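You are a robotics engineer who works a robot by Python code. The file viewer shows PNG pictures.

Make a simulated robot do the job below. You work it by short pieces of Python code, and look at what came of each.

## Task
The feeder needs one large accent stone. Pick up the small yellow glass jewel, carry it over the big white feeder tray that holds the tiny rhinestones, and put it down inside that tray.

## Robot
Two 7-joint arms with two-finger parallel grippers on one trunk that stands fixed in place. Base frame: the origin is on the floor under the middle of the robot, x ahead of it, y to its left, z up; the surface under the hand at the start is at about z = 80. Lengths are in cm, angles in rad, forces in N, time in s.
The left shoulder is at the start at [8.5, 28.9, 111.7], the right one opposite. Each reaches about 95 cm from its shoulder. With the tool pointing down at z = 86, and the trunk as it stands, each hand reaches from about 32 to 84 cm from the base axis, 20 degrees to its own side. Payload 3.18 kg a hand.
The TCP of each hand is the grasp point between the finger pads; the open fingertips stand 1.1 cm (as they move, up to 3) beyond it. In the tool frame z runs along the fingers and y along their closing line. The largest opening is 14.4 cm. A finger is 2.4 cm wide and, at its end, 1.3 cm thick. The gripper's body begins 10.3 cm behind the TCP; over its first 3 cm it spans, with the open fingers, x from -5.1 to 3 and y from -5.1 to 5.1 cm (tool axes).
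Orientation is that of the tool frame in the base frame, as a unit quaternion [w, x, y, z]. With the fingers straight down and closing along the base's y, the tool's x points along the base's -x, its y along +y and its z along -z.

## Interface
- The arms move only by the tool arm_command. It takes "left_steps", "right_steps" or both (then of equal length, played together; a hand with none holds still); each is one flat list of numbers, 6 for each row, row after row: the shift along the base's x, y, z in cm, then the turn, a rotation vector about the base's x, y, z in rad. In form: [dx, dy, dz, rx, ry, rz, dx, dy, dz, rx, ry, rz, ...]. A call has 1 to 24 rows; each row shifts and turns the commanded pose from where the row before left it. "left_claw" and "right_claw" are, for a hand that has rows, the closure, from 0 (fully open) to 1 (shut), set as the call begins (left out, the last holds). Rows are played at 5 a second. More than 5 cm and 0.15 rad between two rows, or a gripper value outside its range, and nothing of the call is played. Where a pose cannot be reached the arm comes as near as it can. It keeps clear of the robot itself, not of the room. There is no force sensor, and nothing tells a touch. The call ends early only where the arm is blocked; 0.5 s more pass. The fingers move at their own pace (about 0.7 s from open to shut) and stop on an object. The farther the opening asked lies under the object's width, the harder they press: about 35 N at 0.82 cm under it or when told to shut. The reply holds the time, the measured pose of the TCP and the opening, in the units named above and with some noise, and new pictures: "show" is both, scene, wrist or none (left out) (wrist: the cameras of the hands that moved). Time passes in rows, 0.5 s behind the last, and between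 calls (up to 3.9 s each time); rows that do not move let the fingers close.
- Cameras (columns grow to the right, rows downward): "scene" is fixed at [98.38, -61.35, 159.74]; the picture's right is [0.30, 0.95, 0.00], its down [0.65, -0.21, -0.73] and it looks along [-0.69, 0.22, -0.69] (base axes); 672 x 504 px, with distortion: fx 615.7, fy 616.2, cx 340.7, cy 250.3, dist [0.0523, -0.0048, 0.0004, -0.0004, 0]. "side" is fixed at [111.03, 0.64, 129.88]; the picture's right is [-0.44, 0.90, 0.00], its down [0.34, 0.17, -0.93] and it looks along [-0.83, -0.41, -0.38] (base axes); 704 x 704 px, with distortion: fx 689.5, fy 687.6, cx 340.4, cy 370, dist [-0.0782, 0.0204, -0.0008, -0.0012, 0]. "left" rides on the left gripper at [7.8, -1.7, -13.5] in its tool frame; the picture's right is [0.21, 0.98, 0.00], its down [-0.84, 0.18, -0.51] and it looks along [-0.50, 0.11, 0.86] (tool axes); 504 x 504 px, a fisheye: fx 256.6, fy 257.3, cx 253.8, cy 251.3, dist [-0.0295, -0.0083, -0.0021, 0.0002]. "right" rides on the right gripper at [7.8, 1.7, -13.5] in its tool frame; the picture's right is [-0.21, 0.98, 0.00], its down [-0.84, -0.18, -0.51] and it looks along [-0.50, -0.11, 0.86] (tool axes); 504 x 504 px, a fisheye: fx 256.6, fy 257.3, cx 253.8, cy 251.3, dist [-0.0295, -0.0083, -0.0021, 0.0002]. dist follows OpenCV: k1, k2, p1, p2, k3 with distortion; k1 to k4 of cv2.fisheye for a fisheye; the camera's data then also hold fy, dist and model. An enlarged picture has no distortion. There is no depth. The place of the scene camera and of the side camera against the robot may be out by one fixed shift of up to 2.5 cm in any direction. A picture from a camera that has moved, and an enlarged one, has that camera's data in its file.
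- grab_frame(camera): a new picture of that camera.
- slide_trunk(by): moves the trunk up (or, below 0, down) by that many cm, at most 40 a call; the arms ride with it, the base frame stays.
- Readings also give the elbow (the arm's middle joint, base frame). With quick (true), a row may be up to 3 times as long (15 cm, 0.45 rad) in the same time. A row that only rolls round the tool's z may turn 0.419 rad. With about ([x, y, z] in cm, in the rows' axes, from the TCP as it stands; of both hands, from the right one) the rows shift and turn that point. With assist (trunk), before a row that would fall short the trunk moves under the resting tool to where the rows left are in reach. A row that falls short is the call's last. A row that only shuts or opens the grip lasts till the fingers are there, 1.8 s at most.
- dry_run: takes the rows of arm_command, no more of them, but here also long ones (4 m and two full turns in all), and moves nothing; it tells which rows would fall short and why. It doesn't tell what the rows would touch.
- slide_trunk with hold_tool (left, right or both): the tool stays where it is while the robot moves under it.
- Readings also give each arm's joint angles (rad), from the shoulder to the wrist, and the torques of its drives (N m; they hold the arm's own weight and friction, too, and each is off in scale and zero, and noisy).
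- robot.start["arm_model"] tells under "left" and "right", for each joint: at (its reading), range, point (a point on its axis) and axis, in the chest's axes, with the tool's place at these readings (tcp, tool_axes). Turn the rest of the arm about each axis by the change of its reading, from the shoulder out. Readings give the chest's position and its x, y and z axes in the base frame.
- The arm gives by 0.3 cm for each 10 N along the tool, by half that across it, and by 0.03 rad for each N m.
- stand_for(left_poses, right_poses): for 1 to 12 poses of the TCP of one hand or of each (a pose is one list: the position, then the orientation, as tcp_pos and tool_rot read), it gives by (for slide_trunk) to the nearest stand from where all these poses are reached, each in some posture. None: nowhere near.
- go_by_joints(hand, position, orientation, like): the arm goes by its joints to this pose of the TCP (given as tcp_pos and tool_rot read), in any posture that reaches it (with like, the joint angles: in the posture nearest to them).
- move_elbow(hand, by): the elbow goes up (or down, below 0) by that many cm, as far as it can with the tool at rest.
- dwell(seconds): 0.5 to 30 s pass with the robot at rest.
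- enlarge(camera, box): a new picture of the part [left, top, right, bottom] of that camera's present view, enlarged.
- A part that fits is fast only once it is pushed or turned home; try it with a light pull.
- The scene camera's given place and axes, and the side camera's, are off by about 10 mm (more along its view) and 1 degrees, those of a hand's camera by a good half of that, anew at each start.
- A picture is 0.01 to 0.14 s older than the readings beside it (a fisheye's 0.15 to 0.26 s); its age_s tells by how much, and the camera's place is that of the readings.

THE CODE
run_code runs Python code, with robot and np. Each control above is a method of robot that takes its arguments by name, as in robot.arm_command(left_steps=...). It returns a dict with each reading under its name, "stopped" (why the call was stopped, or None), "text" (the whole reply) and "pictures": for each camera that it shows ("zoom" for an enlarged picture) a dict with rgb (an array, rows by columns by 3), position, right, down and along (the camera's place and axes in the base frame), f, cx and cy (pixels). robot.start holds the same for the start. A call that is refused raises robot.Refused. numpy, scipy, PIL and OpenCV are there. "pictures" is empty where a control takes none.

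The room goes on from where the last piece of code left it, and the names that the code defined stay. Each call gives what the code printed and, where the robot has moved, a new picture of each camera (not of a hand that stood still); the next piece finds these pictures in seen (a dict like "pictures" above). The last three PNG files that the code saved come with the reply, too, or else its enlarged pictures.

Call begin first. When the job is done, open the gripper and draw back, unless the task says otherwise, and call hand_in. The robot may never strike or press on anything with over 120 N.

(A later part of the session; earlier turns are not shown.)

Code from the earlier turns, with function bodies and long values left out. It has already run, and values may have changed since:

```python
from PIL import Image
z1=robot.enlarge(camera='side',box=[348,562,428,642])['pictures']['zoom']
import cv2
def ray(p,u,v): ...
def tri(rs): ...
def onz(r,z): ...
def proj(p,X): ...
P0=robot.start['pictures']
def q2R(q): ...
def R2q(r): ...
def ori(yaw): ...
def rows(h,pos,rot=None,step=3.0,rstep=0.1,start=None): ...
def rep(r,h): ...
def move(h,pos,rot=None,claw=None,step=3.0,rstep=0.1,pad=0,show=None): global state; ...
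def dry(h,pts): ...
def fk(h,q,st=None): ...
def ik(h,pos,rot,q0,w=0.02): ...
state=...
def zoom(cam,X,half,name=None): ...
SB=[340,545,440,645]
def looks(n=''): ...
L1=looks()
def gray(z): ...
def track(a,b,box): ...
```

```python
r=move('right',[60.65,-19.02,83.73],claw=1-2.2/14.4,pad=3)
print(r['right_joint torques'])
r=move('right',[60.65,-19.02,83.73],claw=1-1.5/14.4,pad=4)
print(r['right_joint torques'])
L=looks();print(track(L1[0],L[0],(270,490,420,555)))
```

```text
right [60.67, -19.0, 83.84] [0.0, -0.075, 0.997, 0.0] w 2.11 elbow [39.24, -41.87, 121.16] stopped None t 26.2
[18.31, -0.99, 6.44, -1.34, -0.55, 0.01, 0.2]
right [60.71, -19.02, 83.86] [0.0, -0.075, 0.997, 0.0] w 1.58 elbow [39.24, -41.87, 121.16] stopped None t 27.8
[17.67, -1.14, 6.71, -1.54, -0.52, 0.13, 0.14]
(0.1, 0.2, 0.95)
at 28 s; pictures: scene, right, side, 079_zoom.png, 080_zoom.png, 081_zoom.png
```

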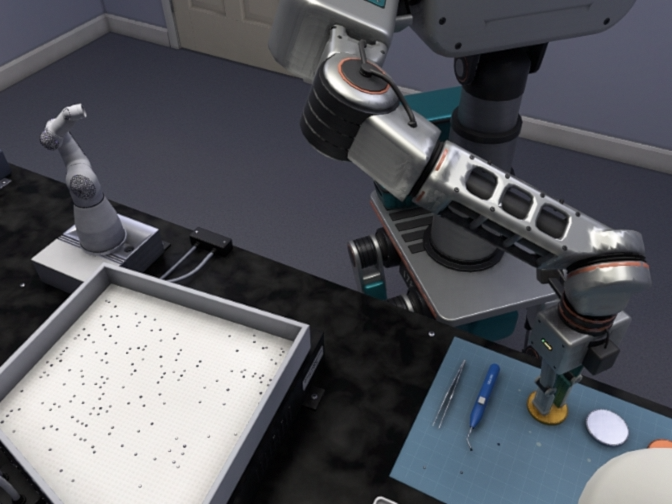

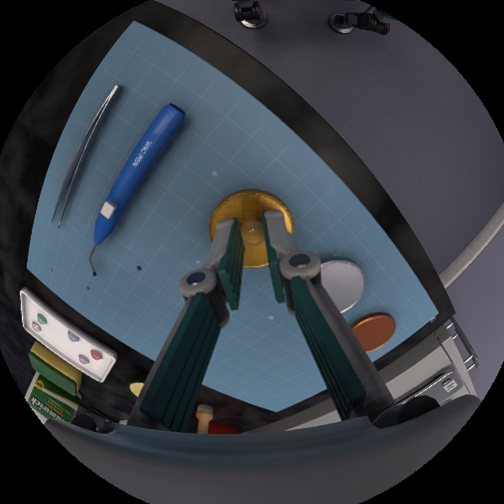

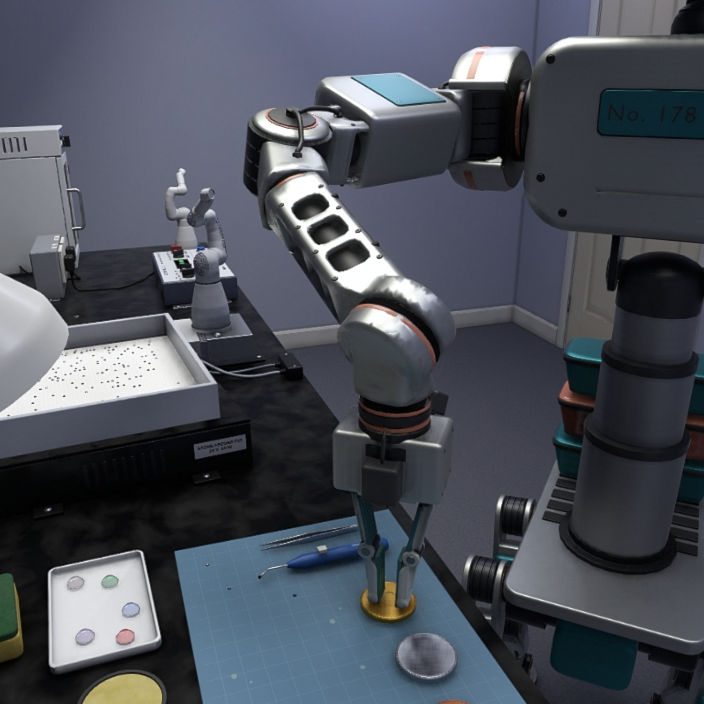

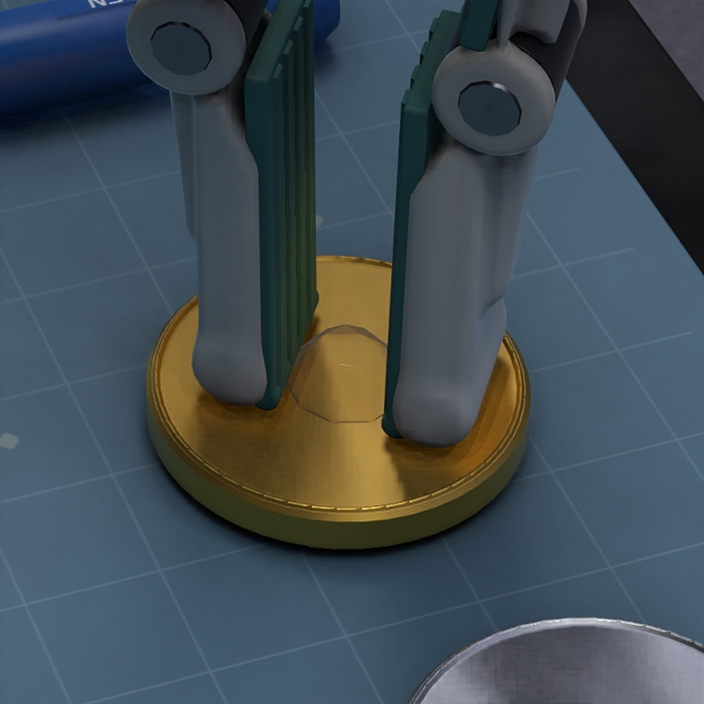

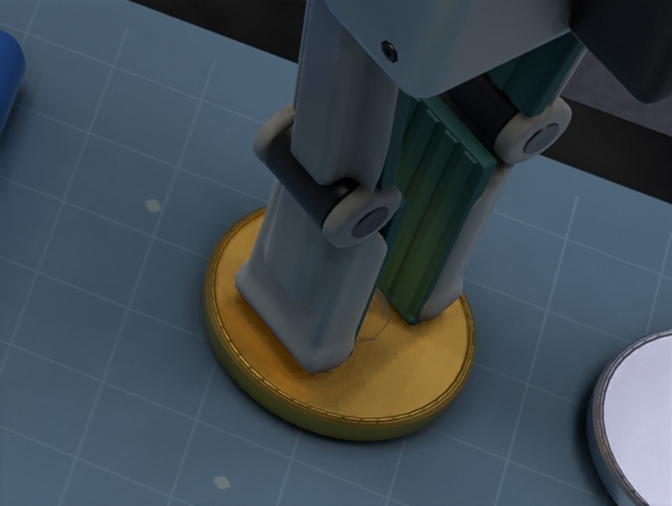

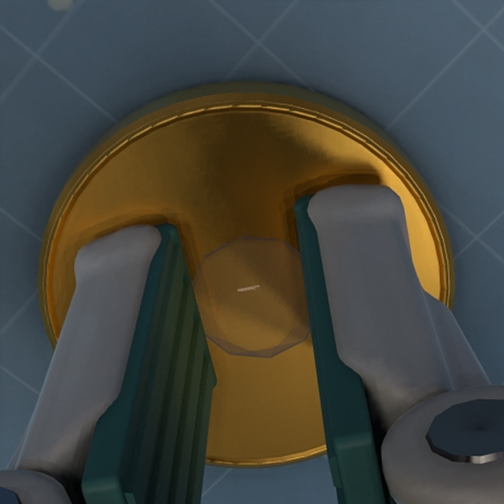

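```python
r=move('right',[60.65,-19.02,83.73],claw=1-1.15/14.4,pad=3)
print(r['right_joint torques'])
Lg=looks()
r=move('right',[60.65,-19.02,85.0],step=0.25,pad=2)
print(r['right_joint torques'])
L=looks();print(track(L1[0],L[0],(270,490,420,555)))
```

```text
right [60.71, -19.01, 83.89] [0.0, -0.075, 0.997, 0.0] w 1.47 elbow [39.18, -41.75, 120.99] stopped None t 29.2
[17.39, -0.78, 6.4, -1.1, -0.35, 0.13, 0.17]
right [60.64, -19.12, 84.97] [0.0, -0.075, 0.997, 0.0] w 1.12 elbow [38.97, -42.26, 121.53] stopped None t 30.9
[18.72, -1.32, 7.22, -1.6, -0.24, -0.03, 0.14]
(0.3, 0.3, 0.93)
at 31 s; pictures: scene, right, side, 088_zoom.png, 089_zoom.png, 090_zoom.png
```

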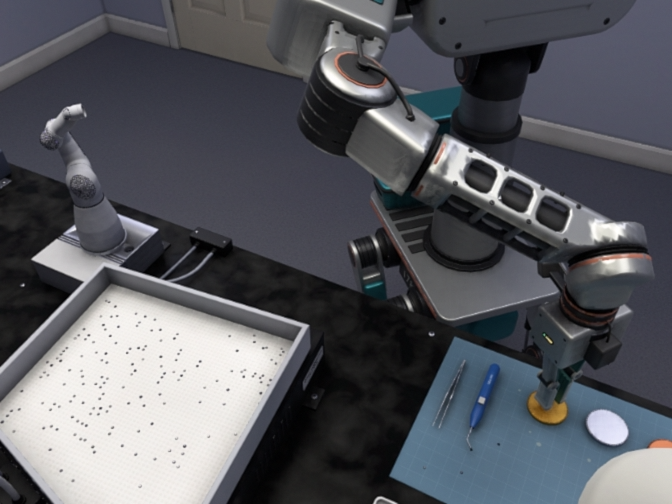

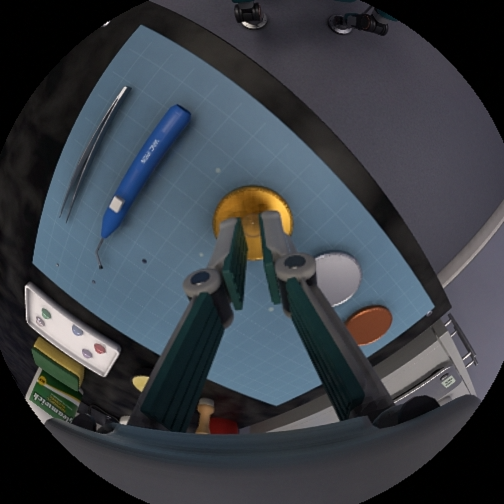

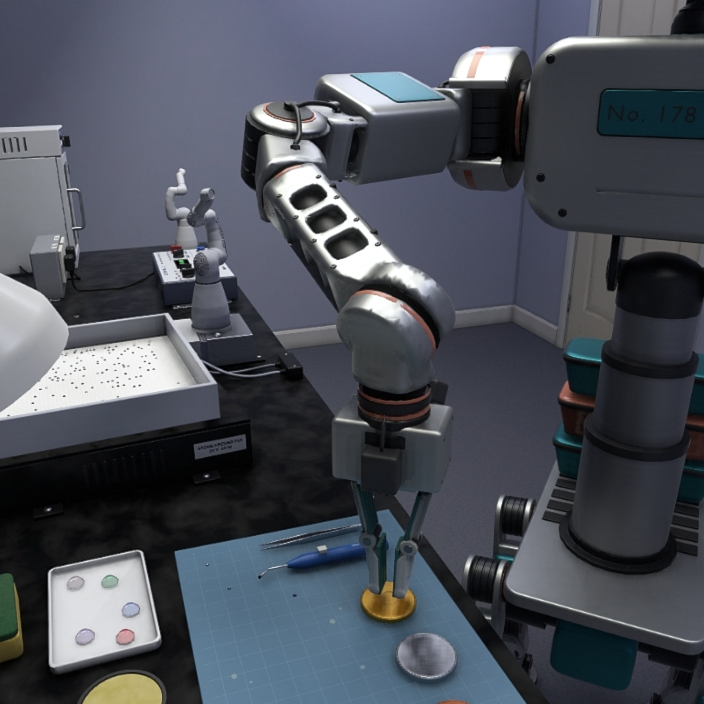

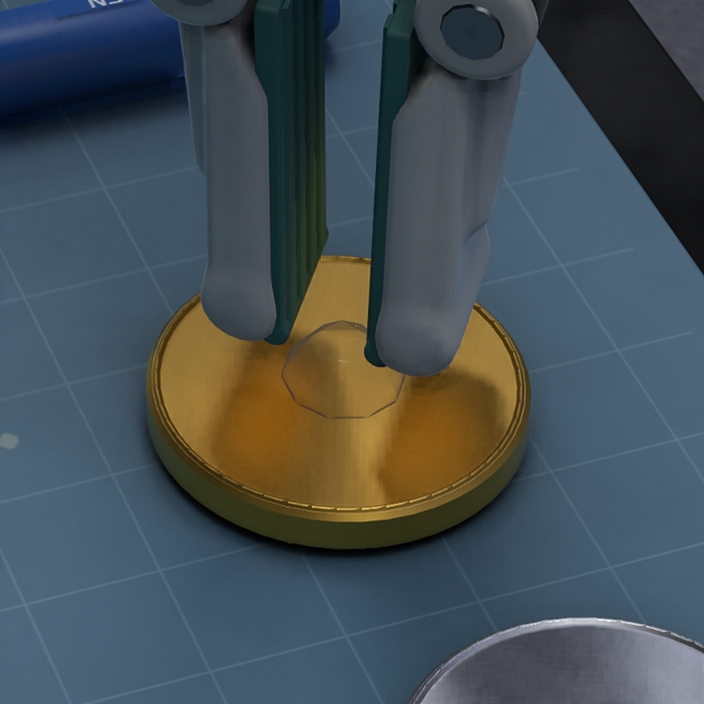

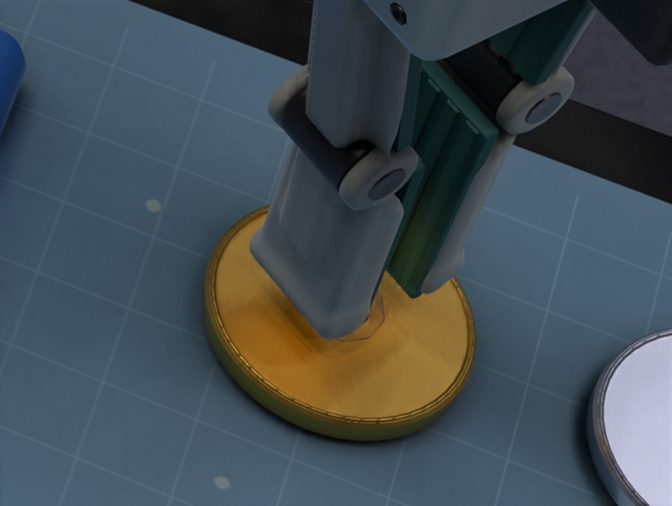

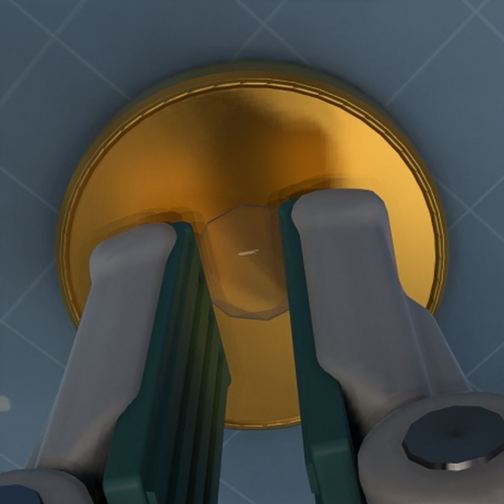

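```python
Image.fromarray(Lg[0]['rgb']).crop((190,250,510,480)).resize((1280,920),Image.BICUBIC).save('g0.png')
Image.fromarray(Lg[2]['rgb']).crop((130,170,380,420)).resize((1000,1000),Image.BICUBIC).save('g1.png')
a=z1['rgb'][240:395,260:445].astype(np.float32);a=cv2.resize(a,None,fx=6,fy=6,interpolation=cv2.INTER_CUBIC)
a=np.clip((a-np.median(a.reshape(-1,3),0))*4+140,0,255).astype(np.uint8);Image.fromarray(a).save('g2.png')
```

```text
at 31 s; pictures: g0.png, g1.png, g2.png
```

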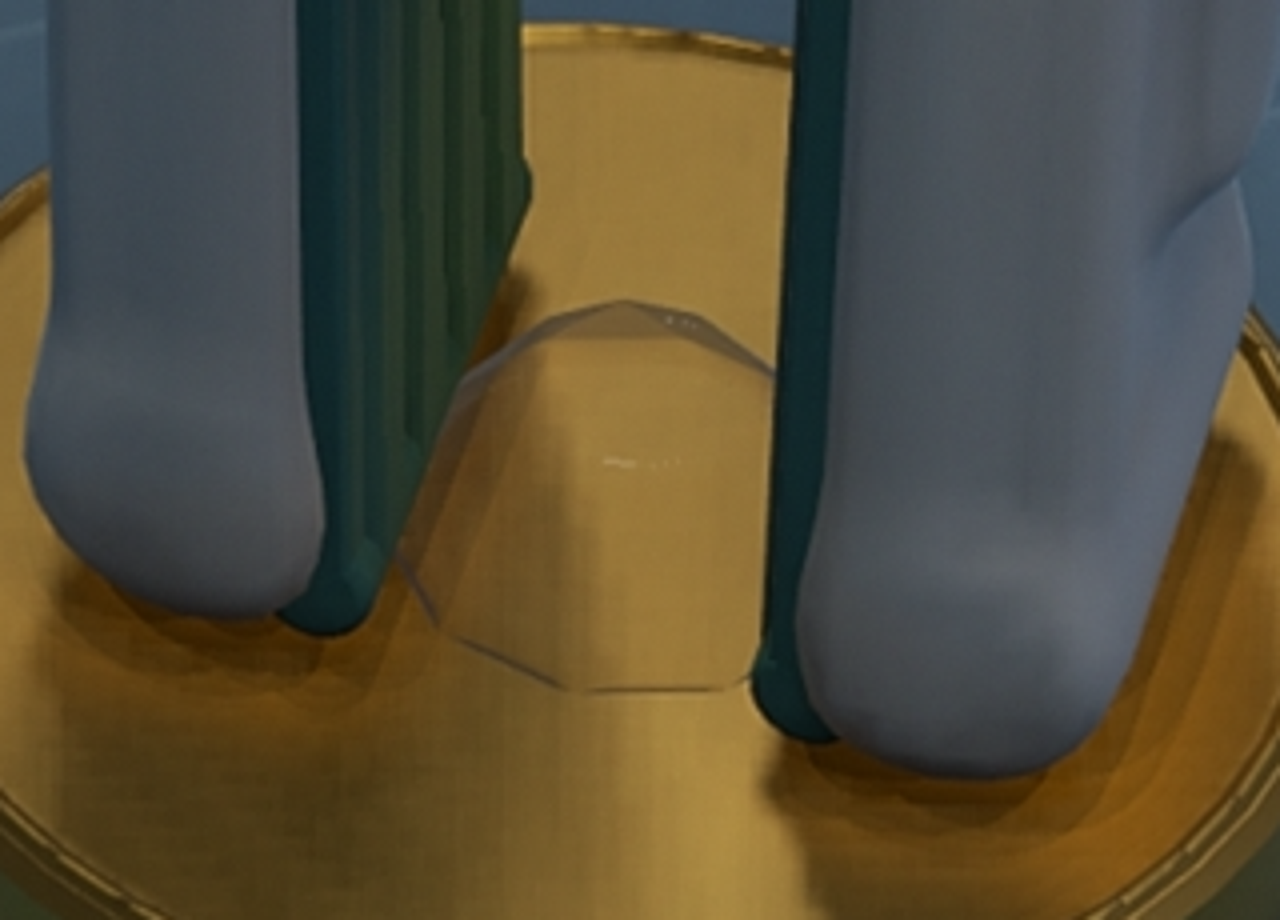

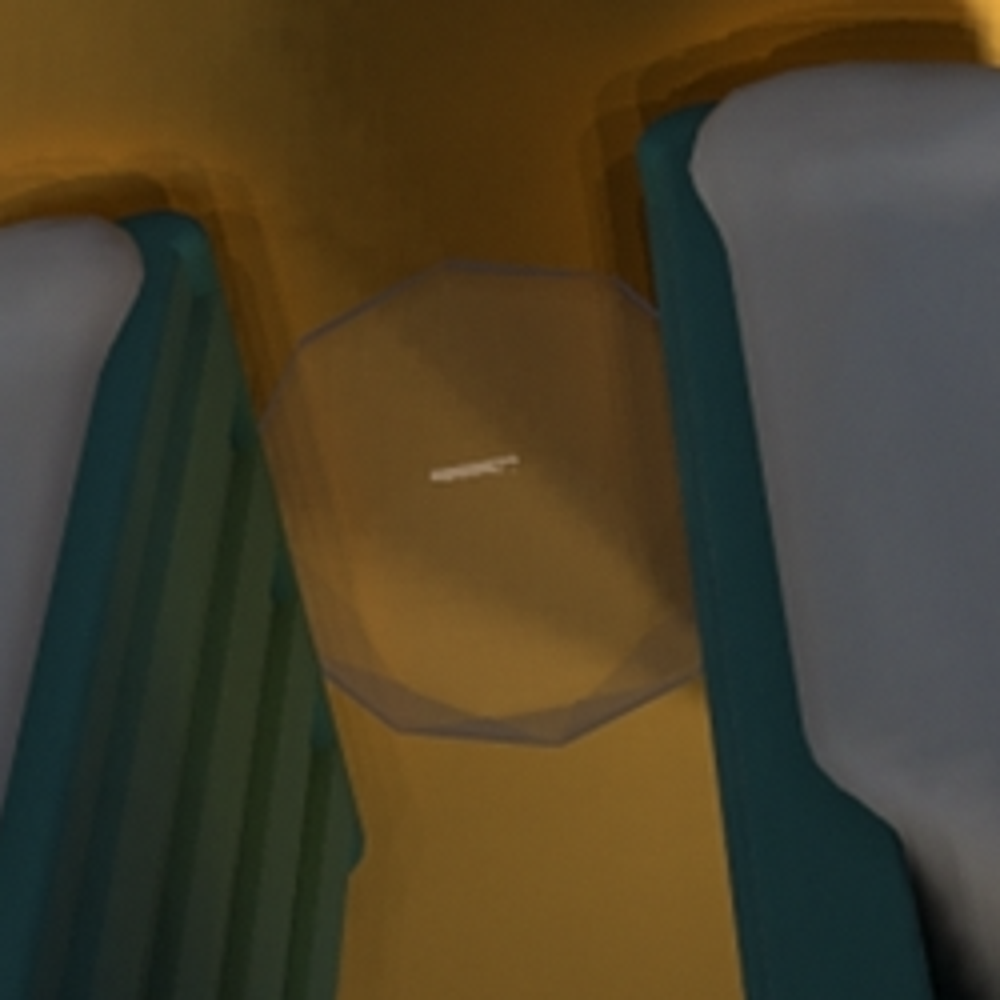

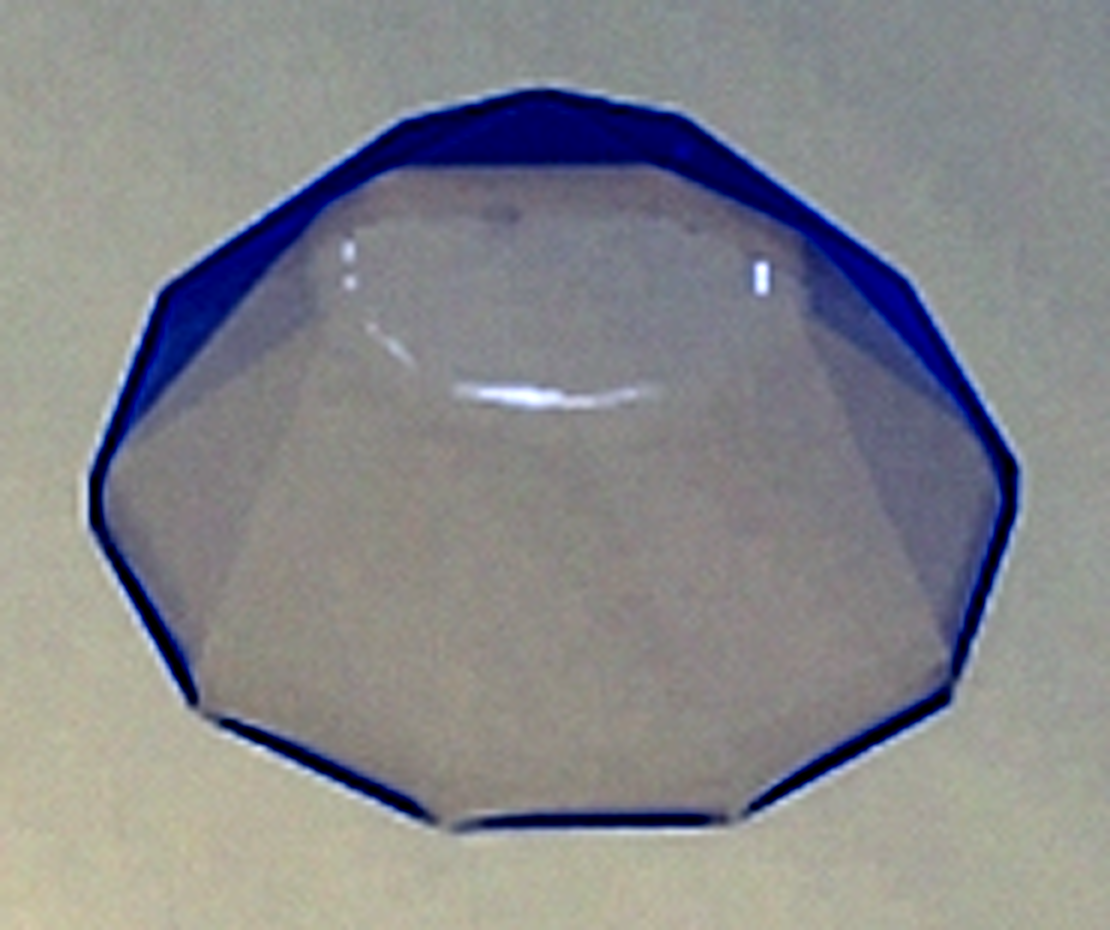

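```python
r=move('right',[60.6,-19.1,85.0],claw=1-2.25/14.4,pad=3)
r=move('right',[60.6,-19.1,84.1],step=0.3,pad=1)
L2=looks();print(r['right_joint torques'])
for z in (83.9,83.75,83.6,83.45):
    r=move('right',[60.6,-19.1,z],pad=1)
    L=looks()
    print(z,track(L2[0],L[0],(460,70,560,150)),track(L1[0],L[0],(270,490,420,555)),r['right_joint torques'])
```

```text
right [60.65, -19.11, 84.97] [0.0, -0.075, 0.997, 0.0] w 2.19 elbow [38.83, -42.34, 121.64] stopped None t 32.1
right [60.55, -19.19, 84.14] [0.0, -0.075, 0.997, 0.0] w 2.19 elbow [38.8, -42.29, 121.18] stopped None t 33.3
[18.53, -1.36, 6.87, -0.8, -0.52, 0.13, 0.23]
right [60.49, -19.1, 84.02] [0.0, -0.075, 0.997, 0.0] w 2.19 elbow [39.43, -42.5, 120.75] stopped None t 33.8
83.9 (3.1, 10.1, 0.99) (0.3, 0.2, 0.99) [18.43, -1.32, 7.03, -1.45, -0.48, 0.14, 0.17]
right [60.55, -19.07, 83.91] [0.0, -0.075, 0.997, 0.0] w 2.19 elbow [39.08, -41.88, 120.74] stopped None t 34.3
83.75 (7.3, 20.9, 0.99) (0.0, 0.9, 0.99) [17.06, -1.24, 6.53, -1.51, -0.6, 0.4, 0.12]
right [60.55, -19.07, 83.91] [0.0, -0.075, 0.997, 0.0] w 2.19 elbow [39.08, -41.88, 120.74] stopped None t 34.8
83.6 (7.3, 20.9, 0.99) (0.1, 0.9, 0.99) [15.74, -1.68, 5.88, -1.81, -0.75, 0.55, 0.14]
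right [60.55, -19.07, 83.91] [0.0, -0.075, 0.997, 0.0] w 2.19 elbow [38.91, -41.73, 120.79] stopped None t 35.3
83.45 (7.3, 21.1, 0.99) (0.2, 1.0, 0.99) [14.97, -1.69, 5.47, -1.77, -0.79, 0.69, 0.14]
at 35 s; pictures: scene, right, side, 110_zoom.png, 111_zoom.png, 112_zoom.png
```

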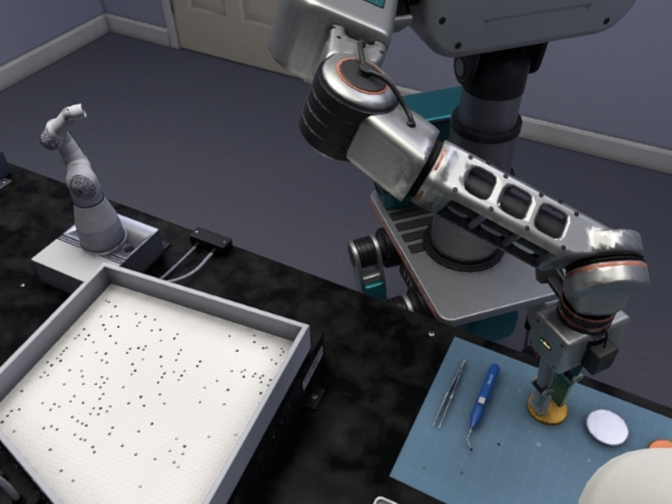

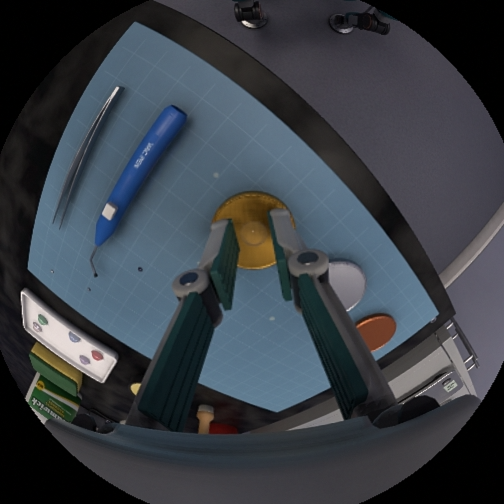

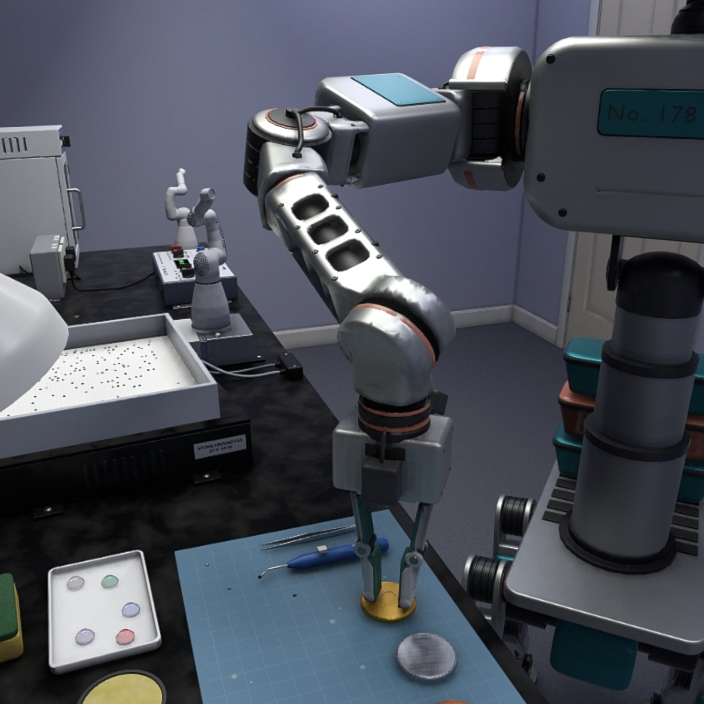

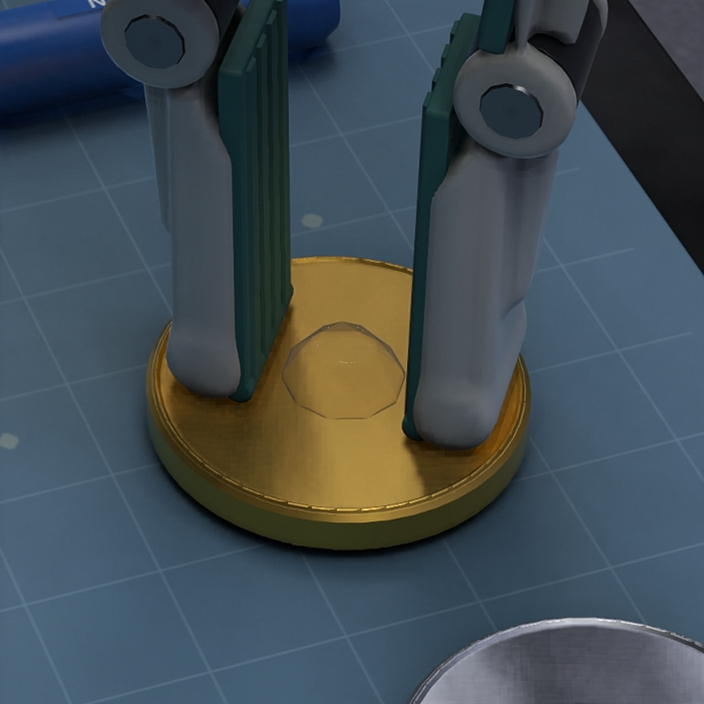

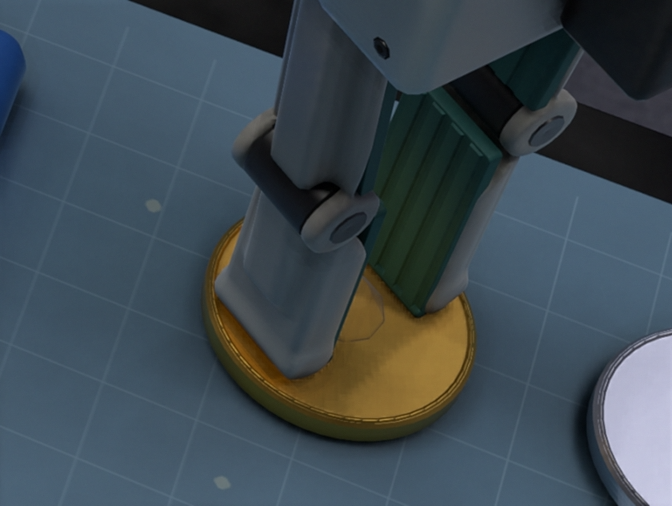

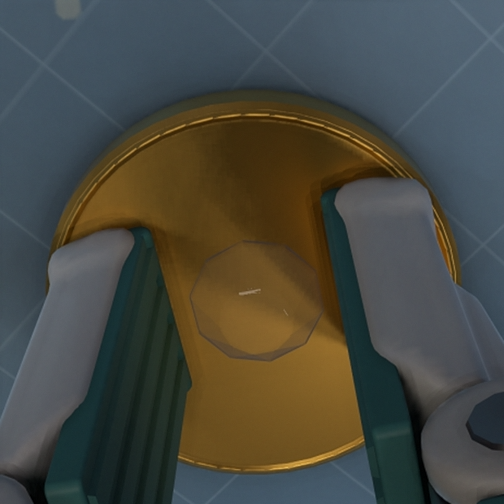

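```python
r=move('right',[60.6,-19.1,83.45],claw=1-1.45/14.4,pad=4)
print(r['right_joint torques'])
Lg=looks();print(track(L1[0],Lg[0],(270,490,420,555)))
```

```text
right [60.6, -19.03, 83.86] [0.0, -0.074, 0.997, 0.001] w 1.65 elbow [38.86, -42.05, 121.08] stopped None t 36.9
[15.63, -0.58, 5.34, -1.16, -0.69, 0.21, 0.15]
(-0.1, 1.4, 0.94)
at 37 s; pictures: scene, right, side, 115_zoom.png, 116_zoom.png, 117_zoom.png
```

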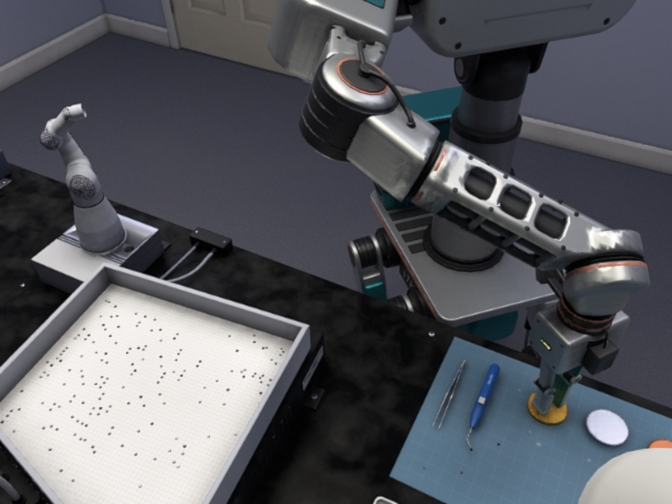

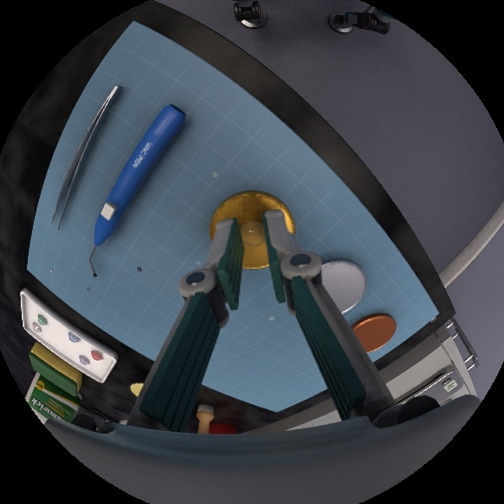

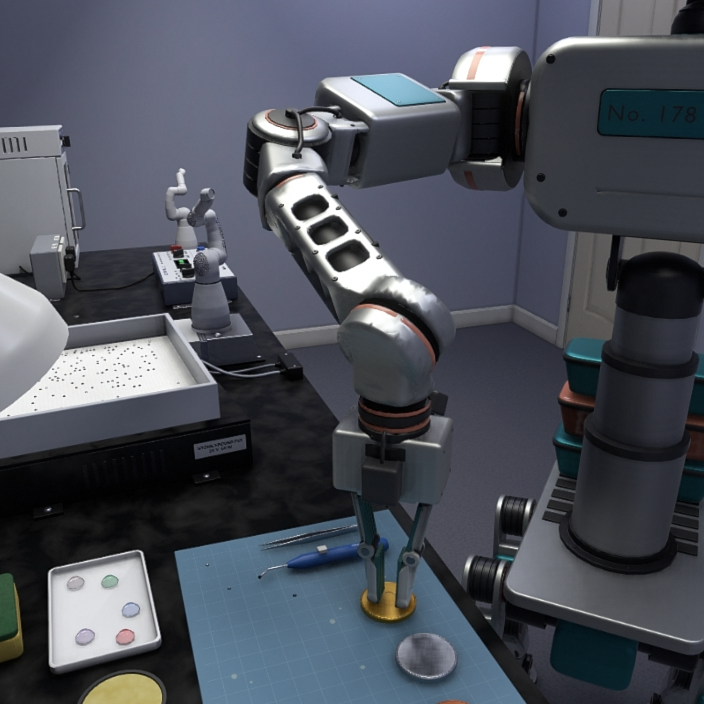

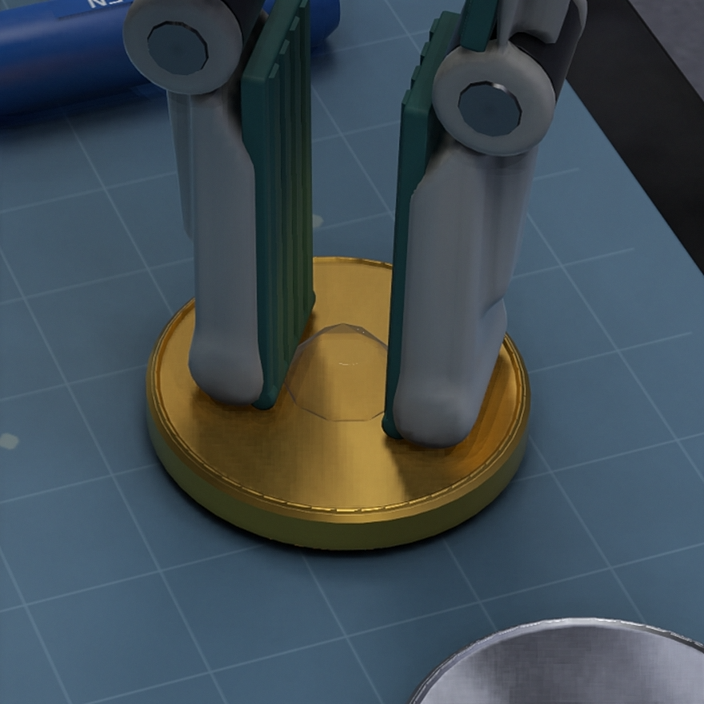

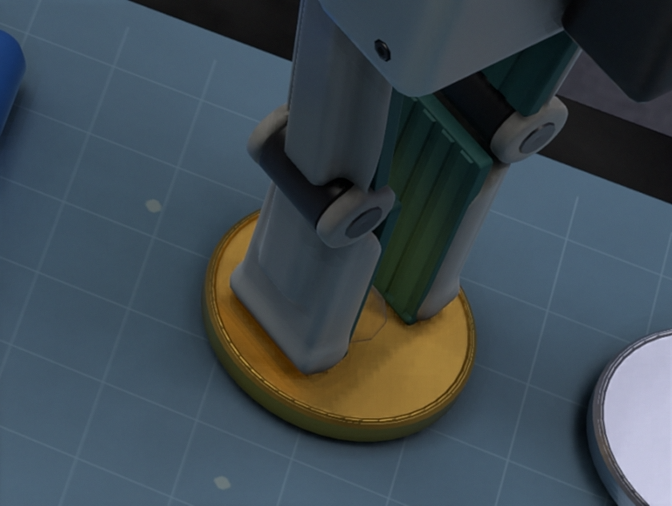

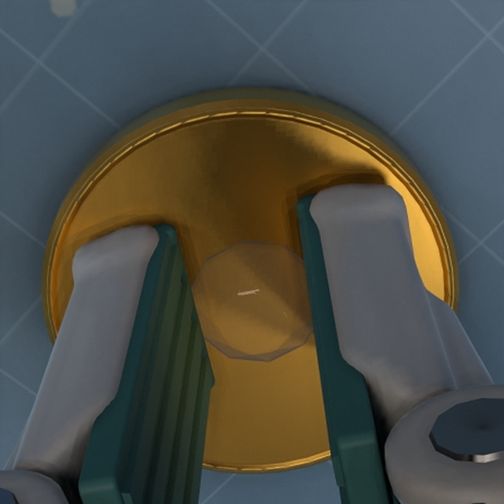

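```python
r=move('right',[60.6,-19.1,84.9],step=0.2,pad=2)
print(r['right_joint torques'])
L=looks();print(track(L1[0],L[0],(270,490,420,555)))
```

```text
right [60.59, -19.25, 84.81] [0.0, -0.074, 0.997, 0.001] w 1.44 elbow [38.58, -42.31, 121.47] stopped None t 39.0
[18.84, -1.17, 7.11, -1.52, -0.27, 0.0, 0.17]
(-0.5, 0.8, 0.95)
at 39 s; pictures: scene, right, side, 120_zoom.png, 121_zoom.png, 122_zoom.png
```

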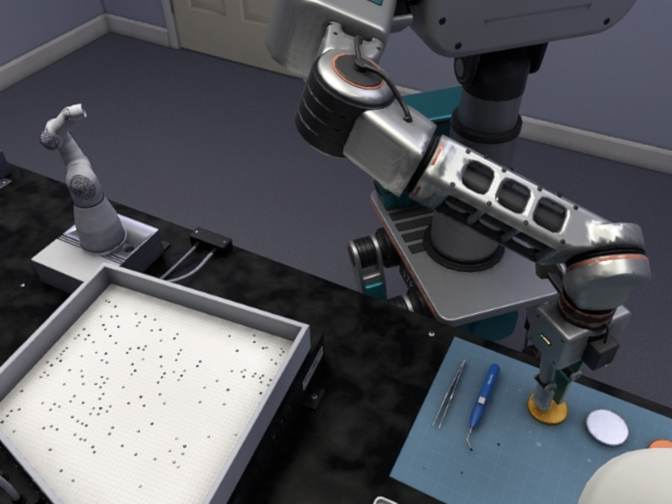

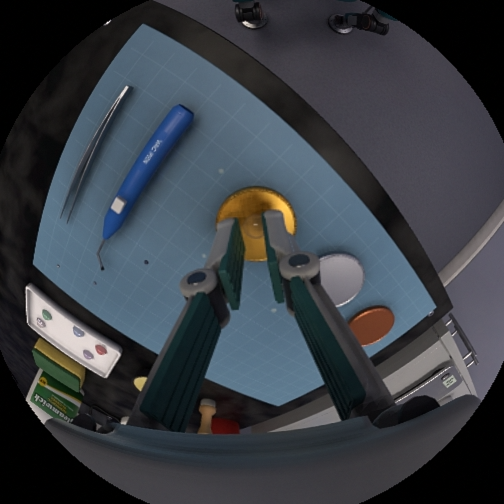

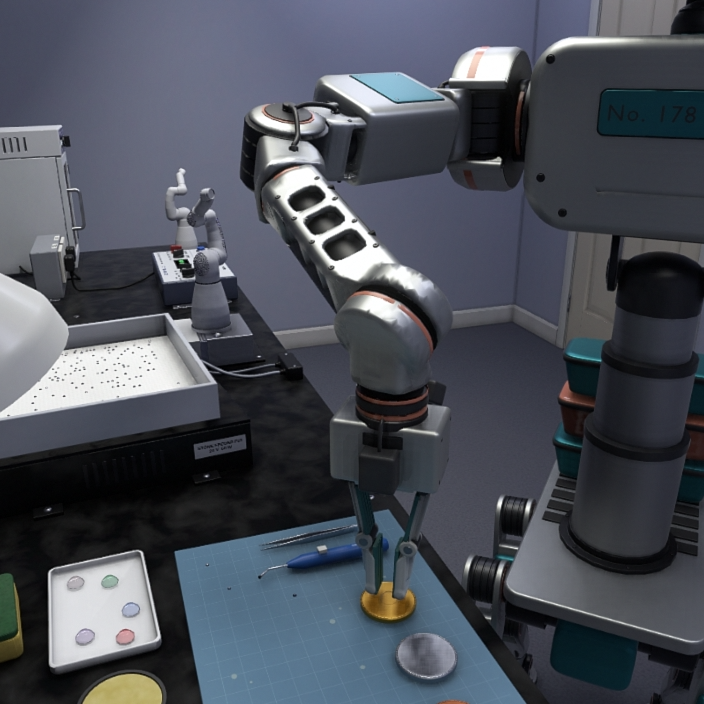

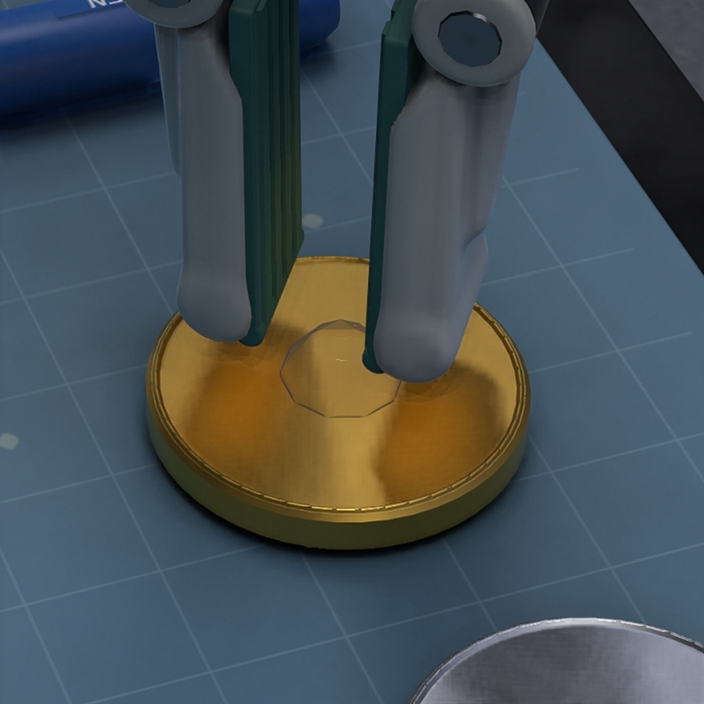

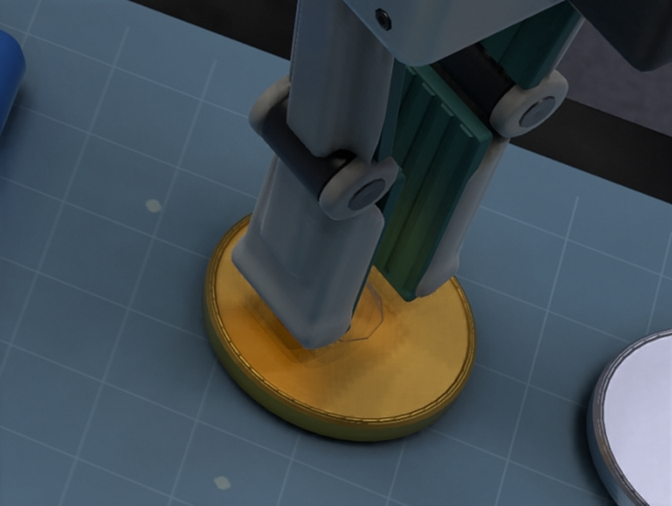

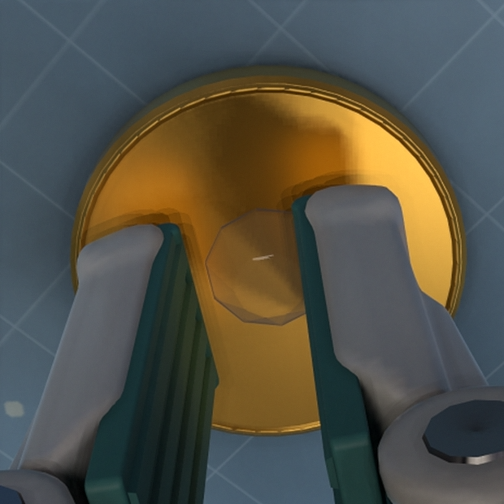

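```python
def hp(z):
    g=gray(z);return cv2.GaussianBlur(g,(0,0),0.8)-cv2.GaussianBlur(g,(0,0),3)
def trackh(a,b,box,m=40):
    l,t,r_,bt=box;A=hp(a)[t:bt,l:r_];l0=max(l-m,0);t0=max(t-m,0);B=hp(b)[t0:bt+m,l0:r_+m]
    res=cv2.matchTemplate(B,A,cv2.TM_CCOEFF_NORMED);_,mx,_,(x,y)=cv2.minMaxLoc(res)
    sub=lambda p,q,s:0.5*(p-s)/(p-2*q+s)
    dx=sub(*res[y,x-1:x+2]) if 0<x<res.shape[1]-1 else 0;dy=sub(*res[y-1:y+2,x]) if 0<y<res.shape[0]-1 else 0
    return round(float(x+dx+l0-l),1),round(float(y+dy+t0-t),1),round(mx,2)
Lref=Lg
def mv(pos,rot=None,**k):
    import io,contextlib
    with contextlib.redirect_stdout(io.StringIO()) as f: r=move('right',pos,rot,**k)
    if r['stopped']: print(f.getvalue())
    return r
def diag(tag):
    s=robot.enlarge(camera='side',box=SB)['pictures']['zoom']
    a=trackh(Lref[0],s,(185,350,282,412));b=trackh(Lref[0],s,(380,390,480,450));g=trackh(Lref[0],s,(292,392,378,428),15)
    print(tag,'z',state['right_tcp_pos'][2],'w',state['right_grip_width'],'tq',state['right_joint torques'][0],'fingerL',a,'fingerR',b,'gem',g)
    return s
mv([60.55,-19.08,84.9],claw=1-2.2/14.4,pad=3)
mv([60.55,-19.08,83.55],step=0.3,pad=2);fr=[diag('down')]
mv([60.55,-19.08,83.55],claw=1-1.56/14.4,pad=3);fr.append(diag('closed'))
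for z in (83.7,83.8,83.87,83.94,84.01,84.08,84.2):
    mv([60.55,-19.08,z]);fr.append(diag(z))
ims=[cv2.resize(f['rgb'][290:460,230:450],None,fx=2,fy=2,interpolation=cv2.INTER_CUBIC) for f in fr]
Image.fromarray(np.vstack([np.hstack(ims[i:i+3]) for i in(0,3,6)])).save('seq.png')
```

```text
down z 83.84 w 2.14 tq 16.16 fingerL (-25.1, -8.5, 0.8) fingerR (13.7, -0.1, 0.95) gem (-2.8, -3.0, 0.86)
closed z 83.8 w 1.62 tq 15.05 fingerL (-7.5, -4.8, 0.93) fingerR (-7.0, -4.5, 0.97) gem (-7.1, -3.7, 0.91)
83.7 z 83.8 w 1.62 tq 16.81 fingerL (-7.4, -4.8, 0.95) fingerR (-7.0, -4.5, 0.97) gem (-7.1, -3.7, 0.91)
83.8 z 83.81 w 1.61 tq 17.47 fingerL (-7.0, -5.1, 0.98) fingerR (-6.9, -4.6, 0.97) gem (-6.9, -3.7, 0.92)
83.87 z 83.85 w 1.61 tq 17.52 fingerL (-2.2, -7.6, 0.96) fingerR (-2.4, -7.4, 0.92) gem (-2.3, -6.2, 0.88)
83.94 z 83.85 w 1.61 tq 18.52 fingerL (-2.1, -7.4, 0.96) fingerR (-2.5, -7.2, 0.91) gem (-2.3, -6.1, 0.89)
84.01 z 83.87 w 1.61 tq 18.58 fingerL (-1.4, -8.1, 0.93) fingerR (-1.5, -8.0, 0.91) gem (-1.3, -6.5, 0.83)
84.08 z 84.0 w 1.5 tq 18.89 fingerL (2.4, -9.2, 0.88) fingerR (-4.3, -10.2, 0.87) gem (-1.4, -2.7, 0.77)
84.2 z 84.03 w 1.5 tq 19.12 fingerL (-1.3, -15.2, 0.86) fingerR (-7.3, -16.7, 0.82) gem (-0.7, -2.4, 0.55)
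at 46 s; pictures: scene, right, side, seq.png
```

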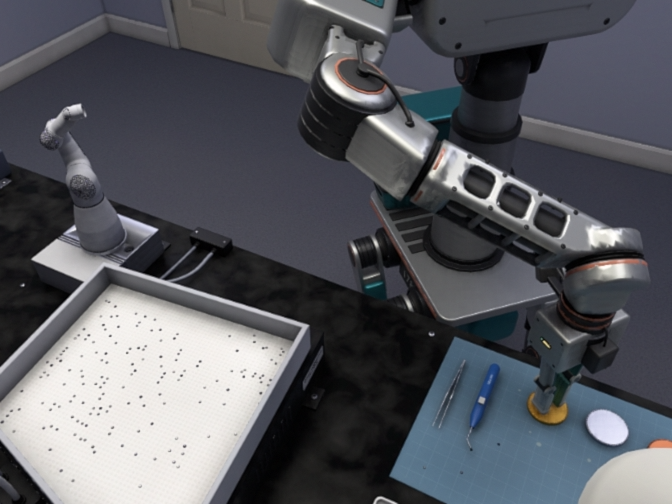

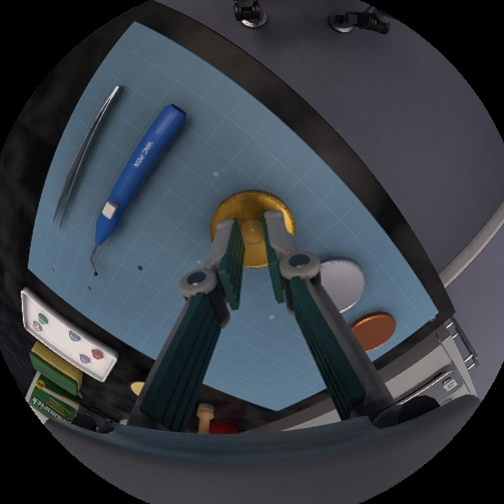

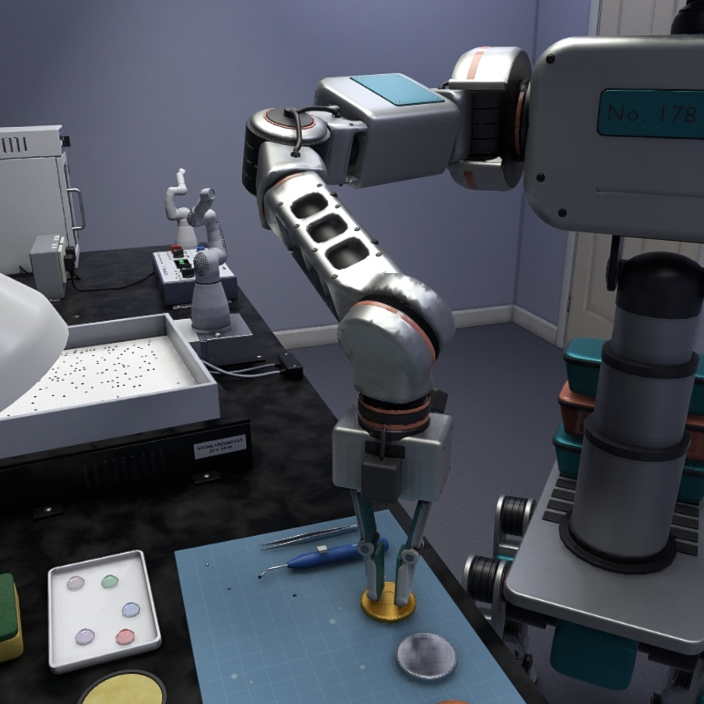

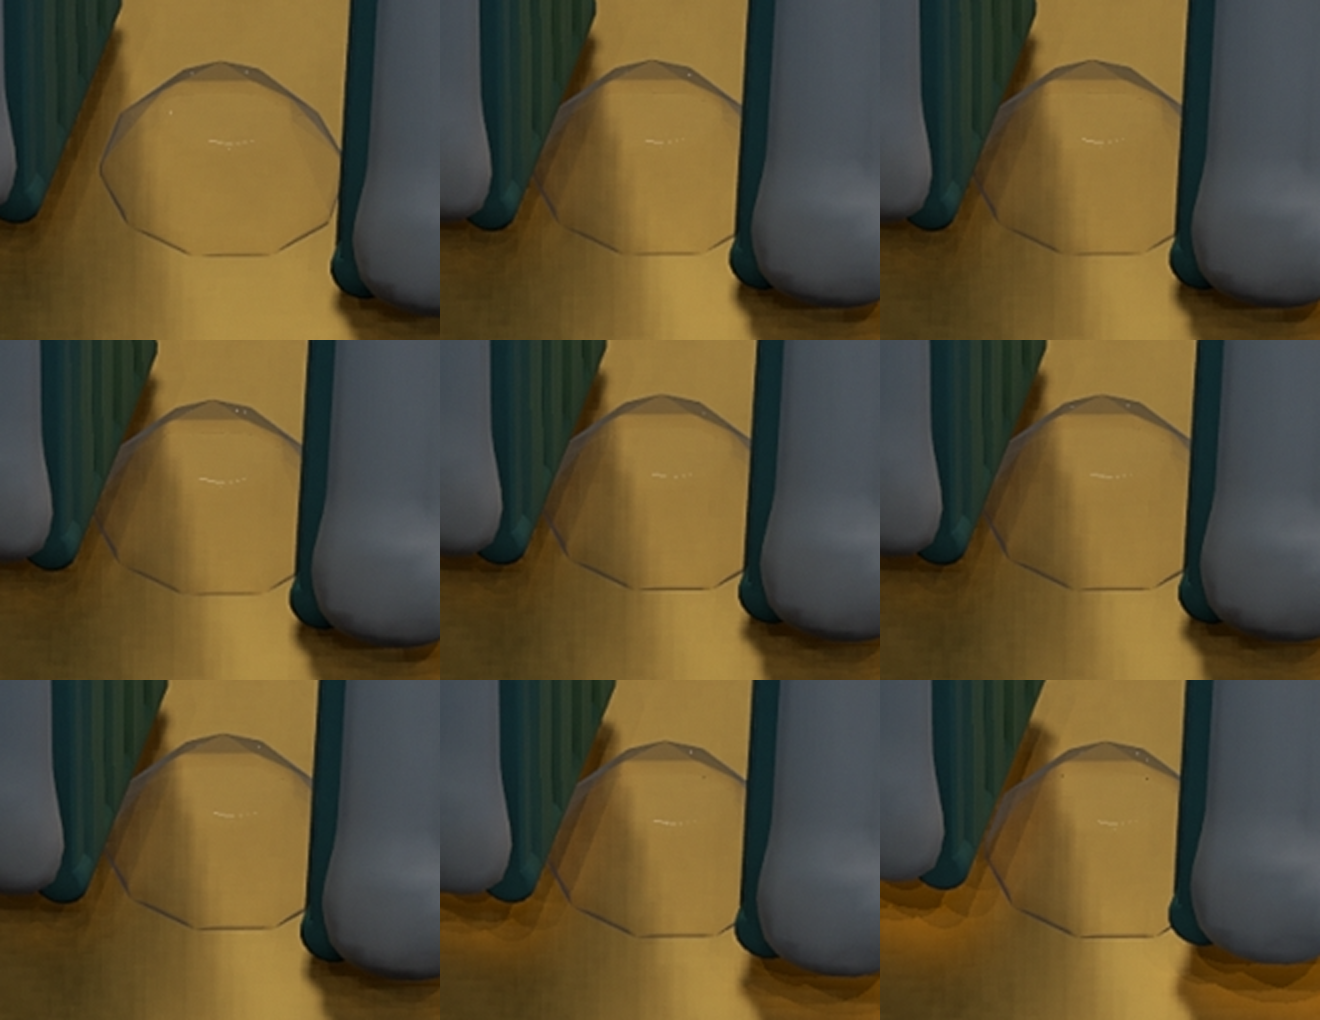

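```python
mv([60.55,-19.08,84.2],claw=1-2.4/14.4,pad=2)
mv([60.55,-19.08,87.5],step=1.2)
YAW=-27.3
U=np.array([np.cos(np.radians(YAW)),np.sin(np.radians(YAW)),0]);Vv=np.array([-U[1],U[0],0])
G=np.array([60.55,-19.08,0])
r=move('right',G-U*2.2+[0,0,86.0],ori(YAW),claw=1-0.9/14.4,pad=2)
zb=robot.enlarge(camera='right',box=[203,185,303,285])['pictures']['zoom']
p=robot.grab_frame(camera='right')['pictures']['right']
print('silver',onz(ray(P0['side'],427,655),83.55)-onz(ray(P0['side'],388,599),83.55))
zs=robot.enlarge(camera='side',box=SB)['pictures']['zoom']
```

```text
right [58.63, -18.14, 85.95] [0.001, 0.235, 0.972, -0.001] w 0.95 elbow [38.82, -42.46, 124.43] stopped None t 49.9
silver [5.3   5.992 0.   ]
at 50 s; pictures: scene, right, side, 147_zoom.png, 149_zoom.png
```

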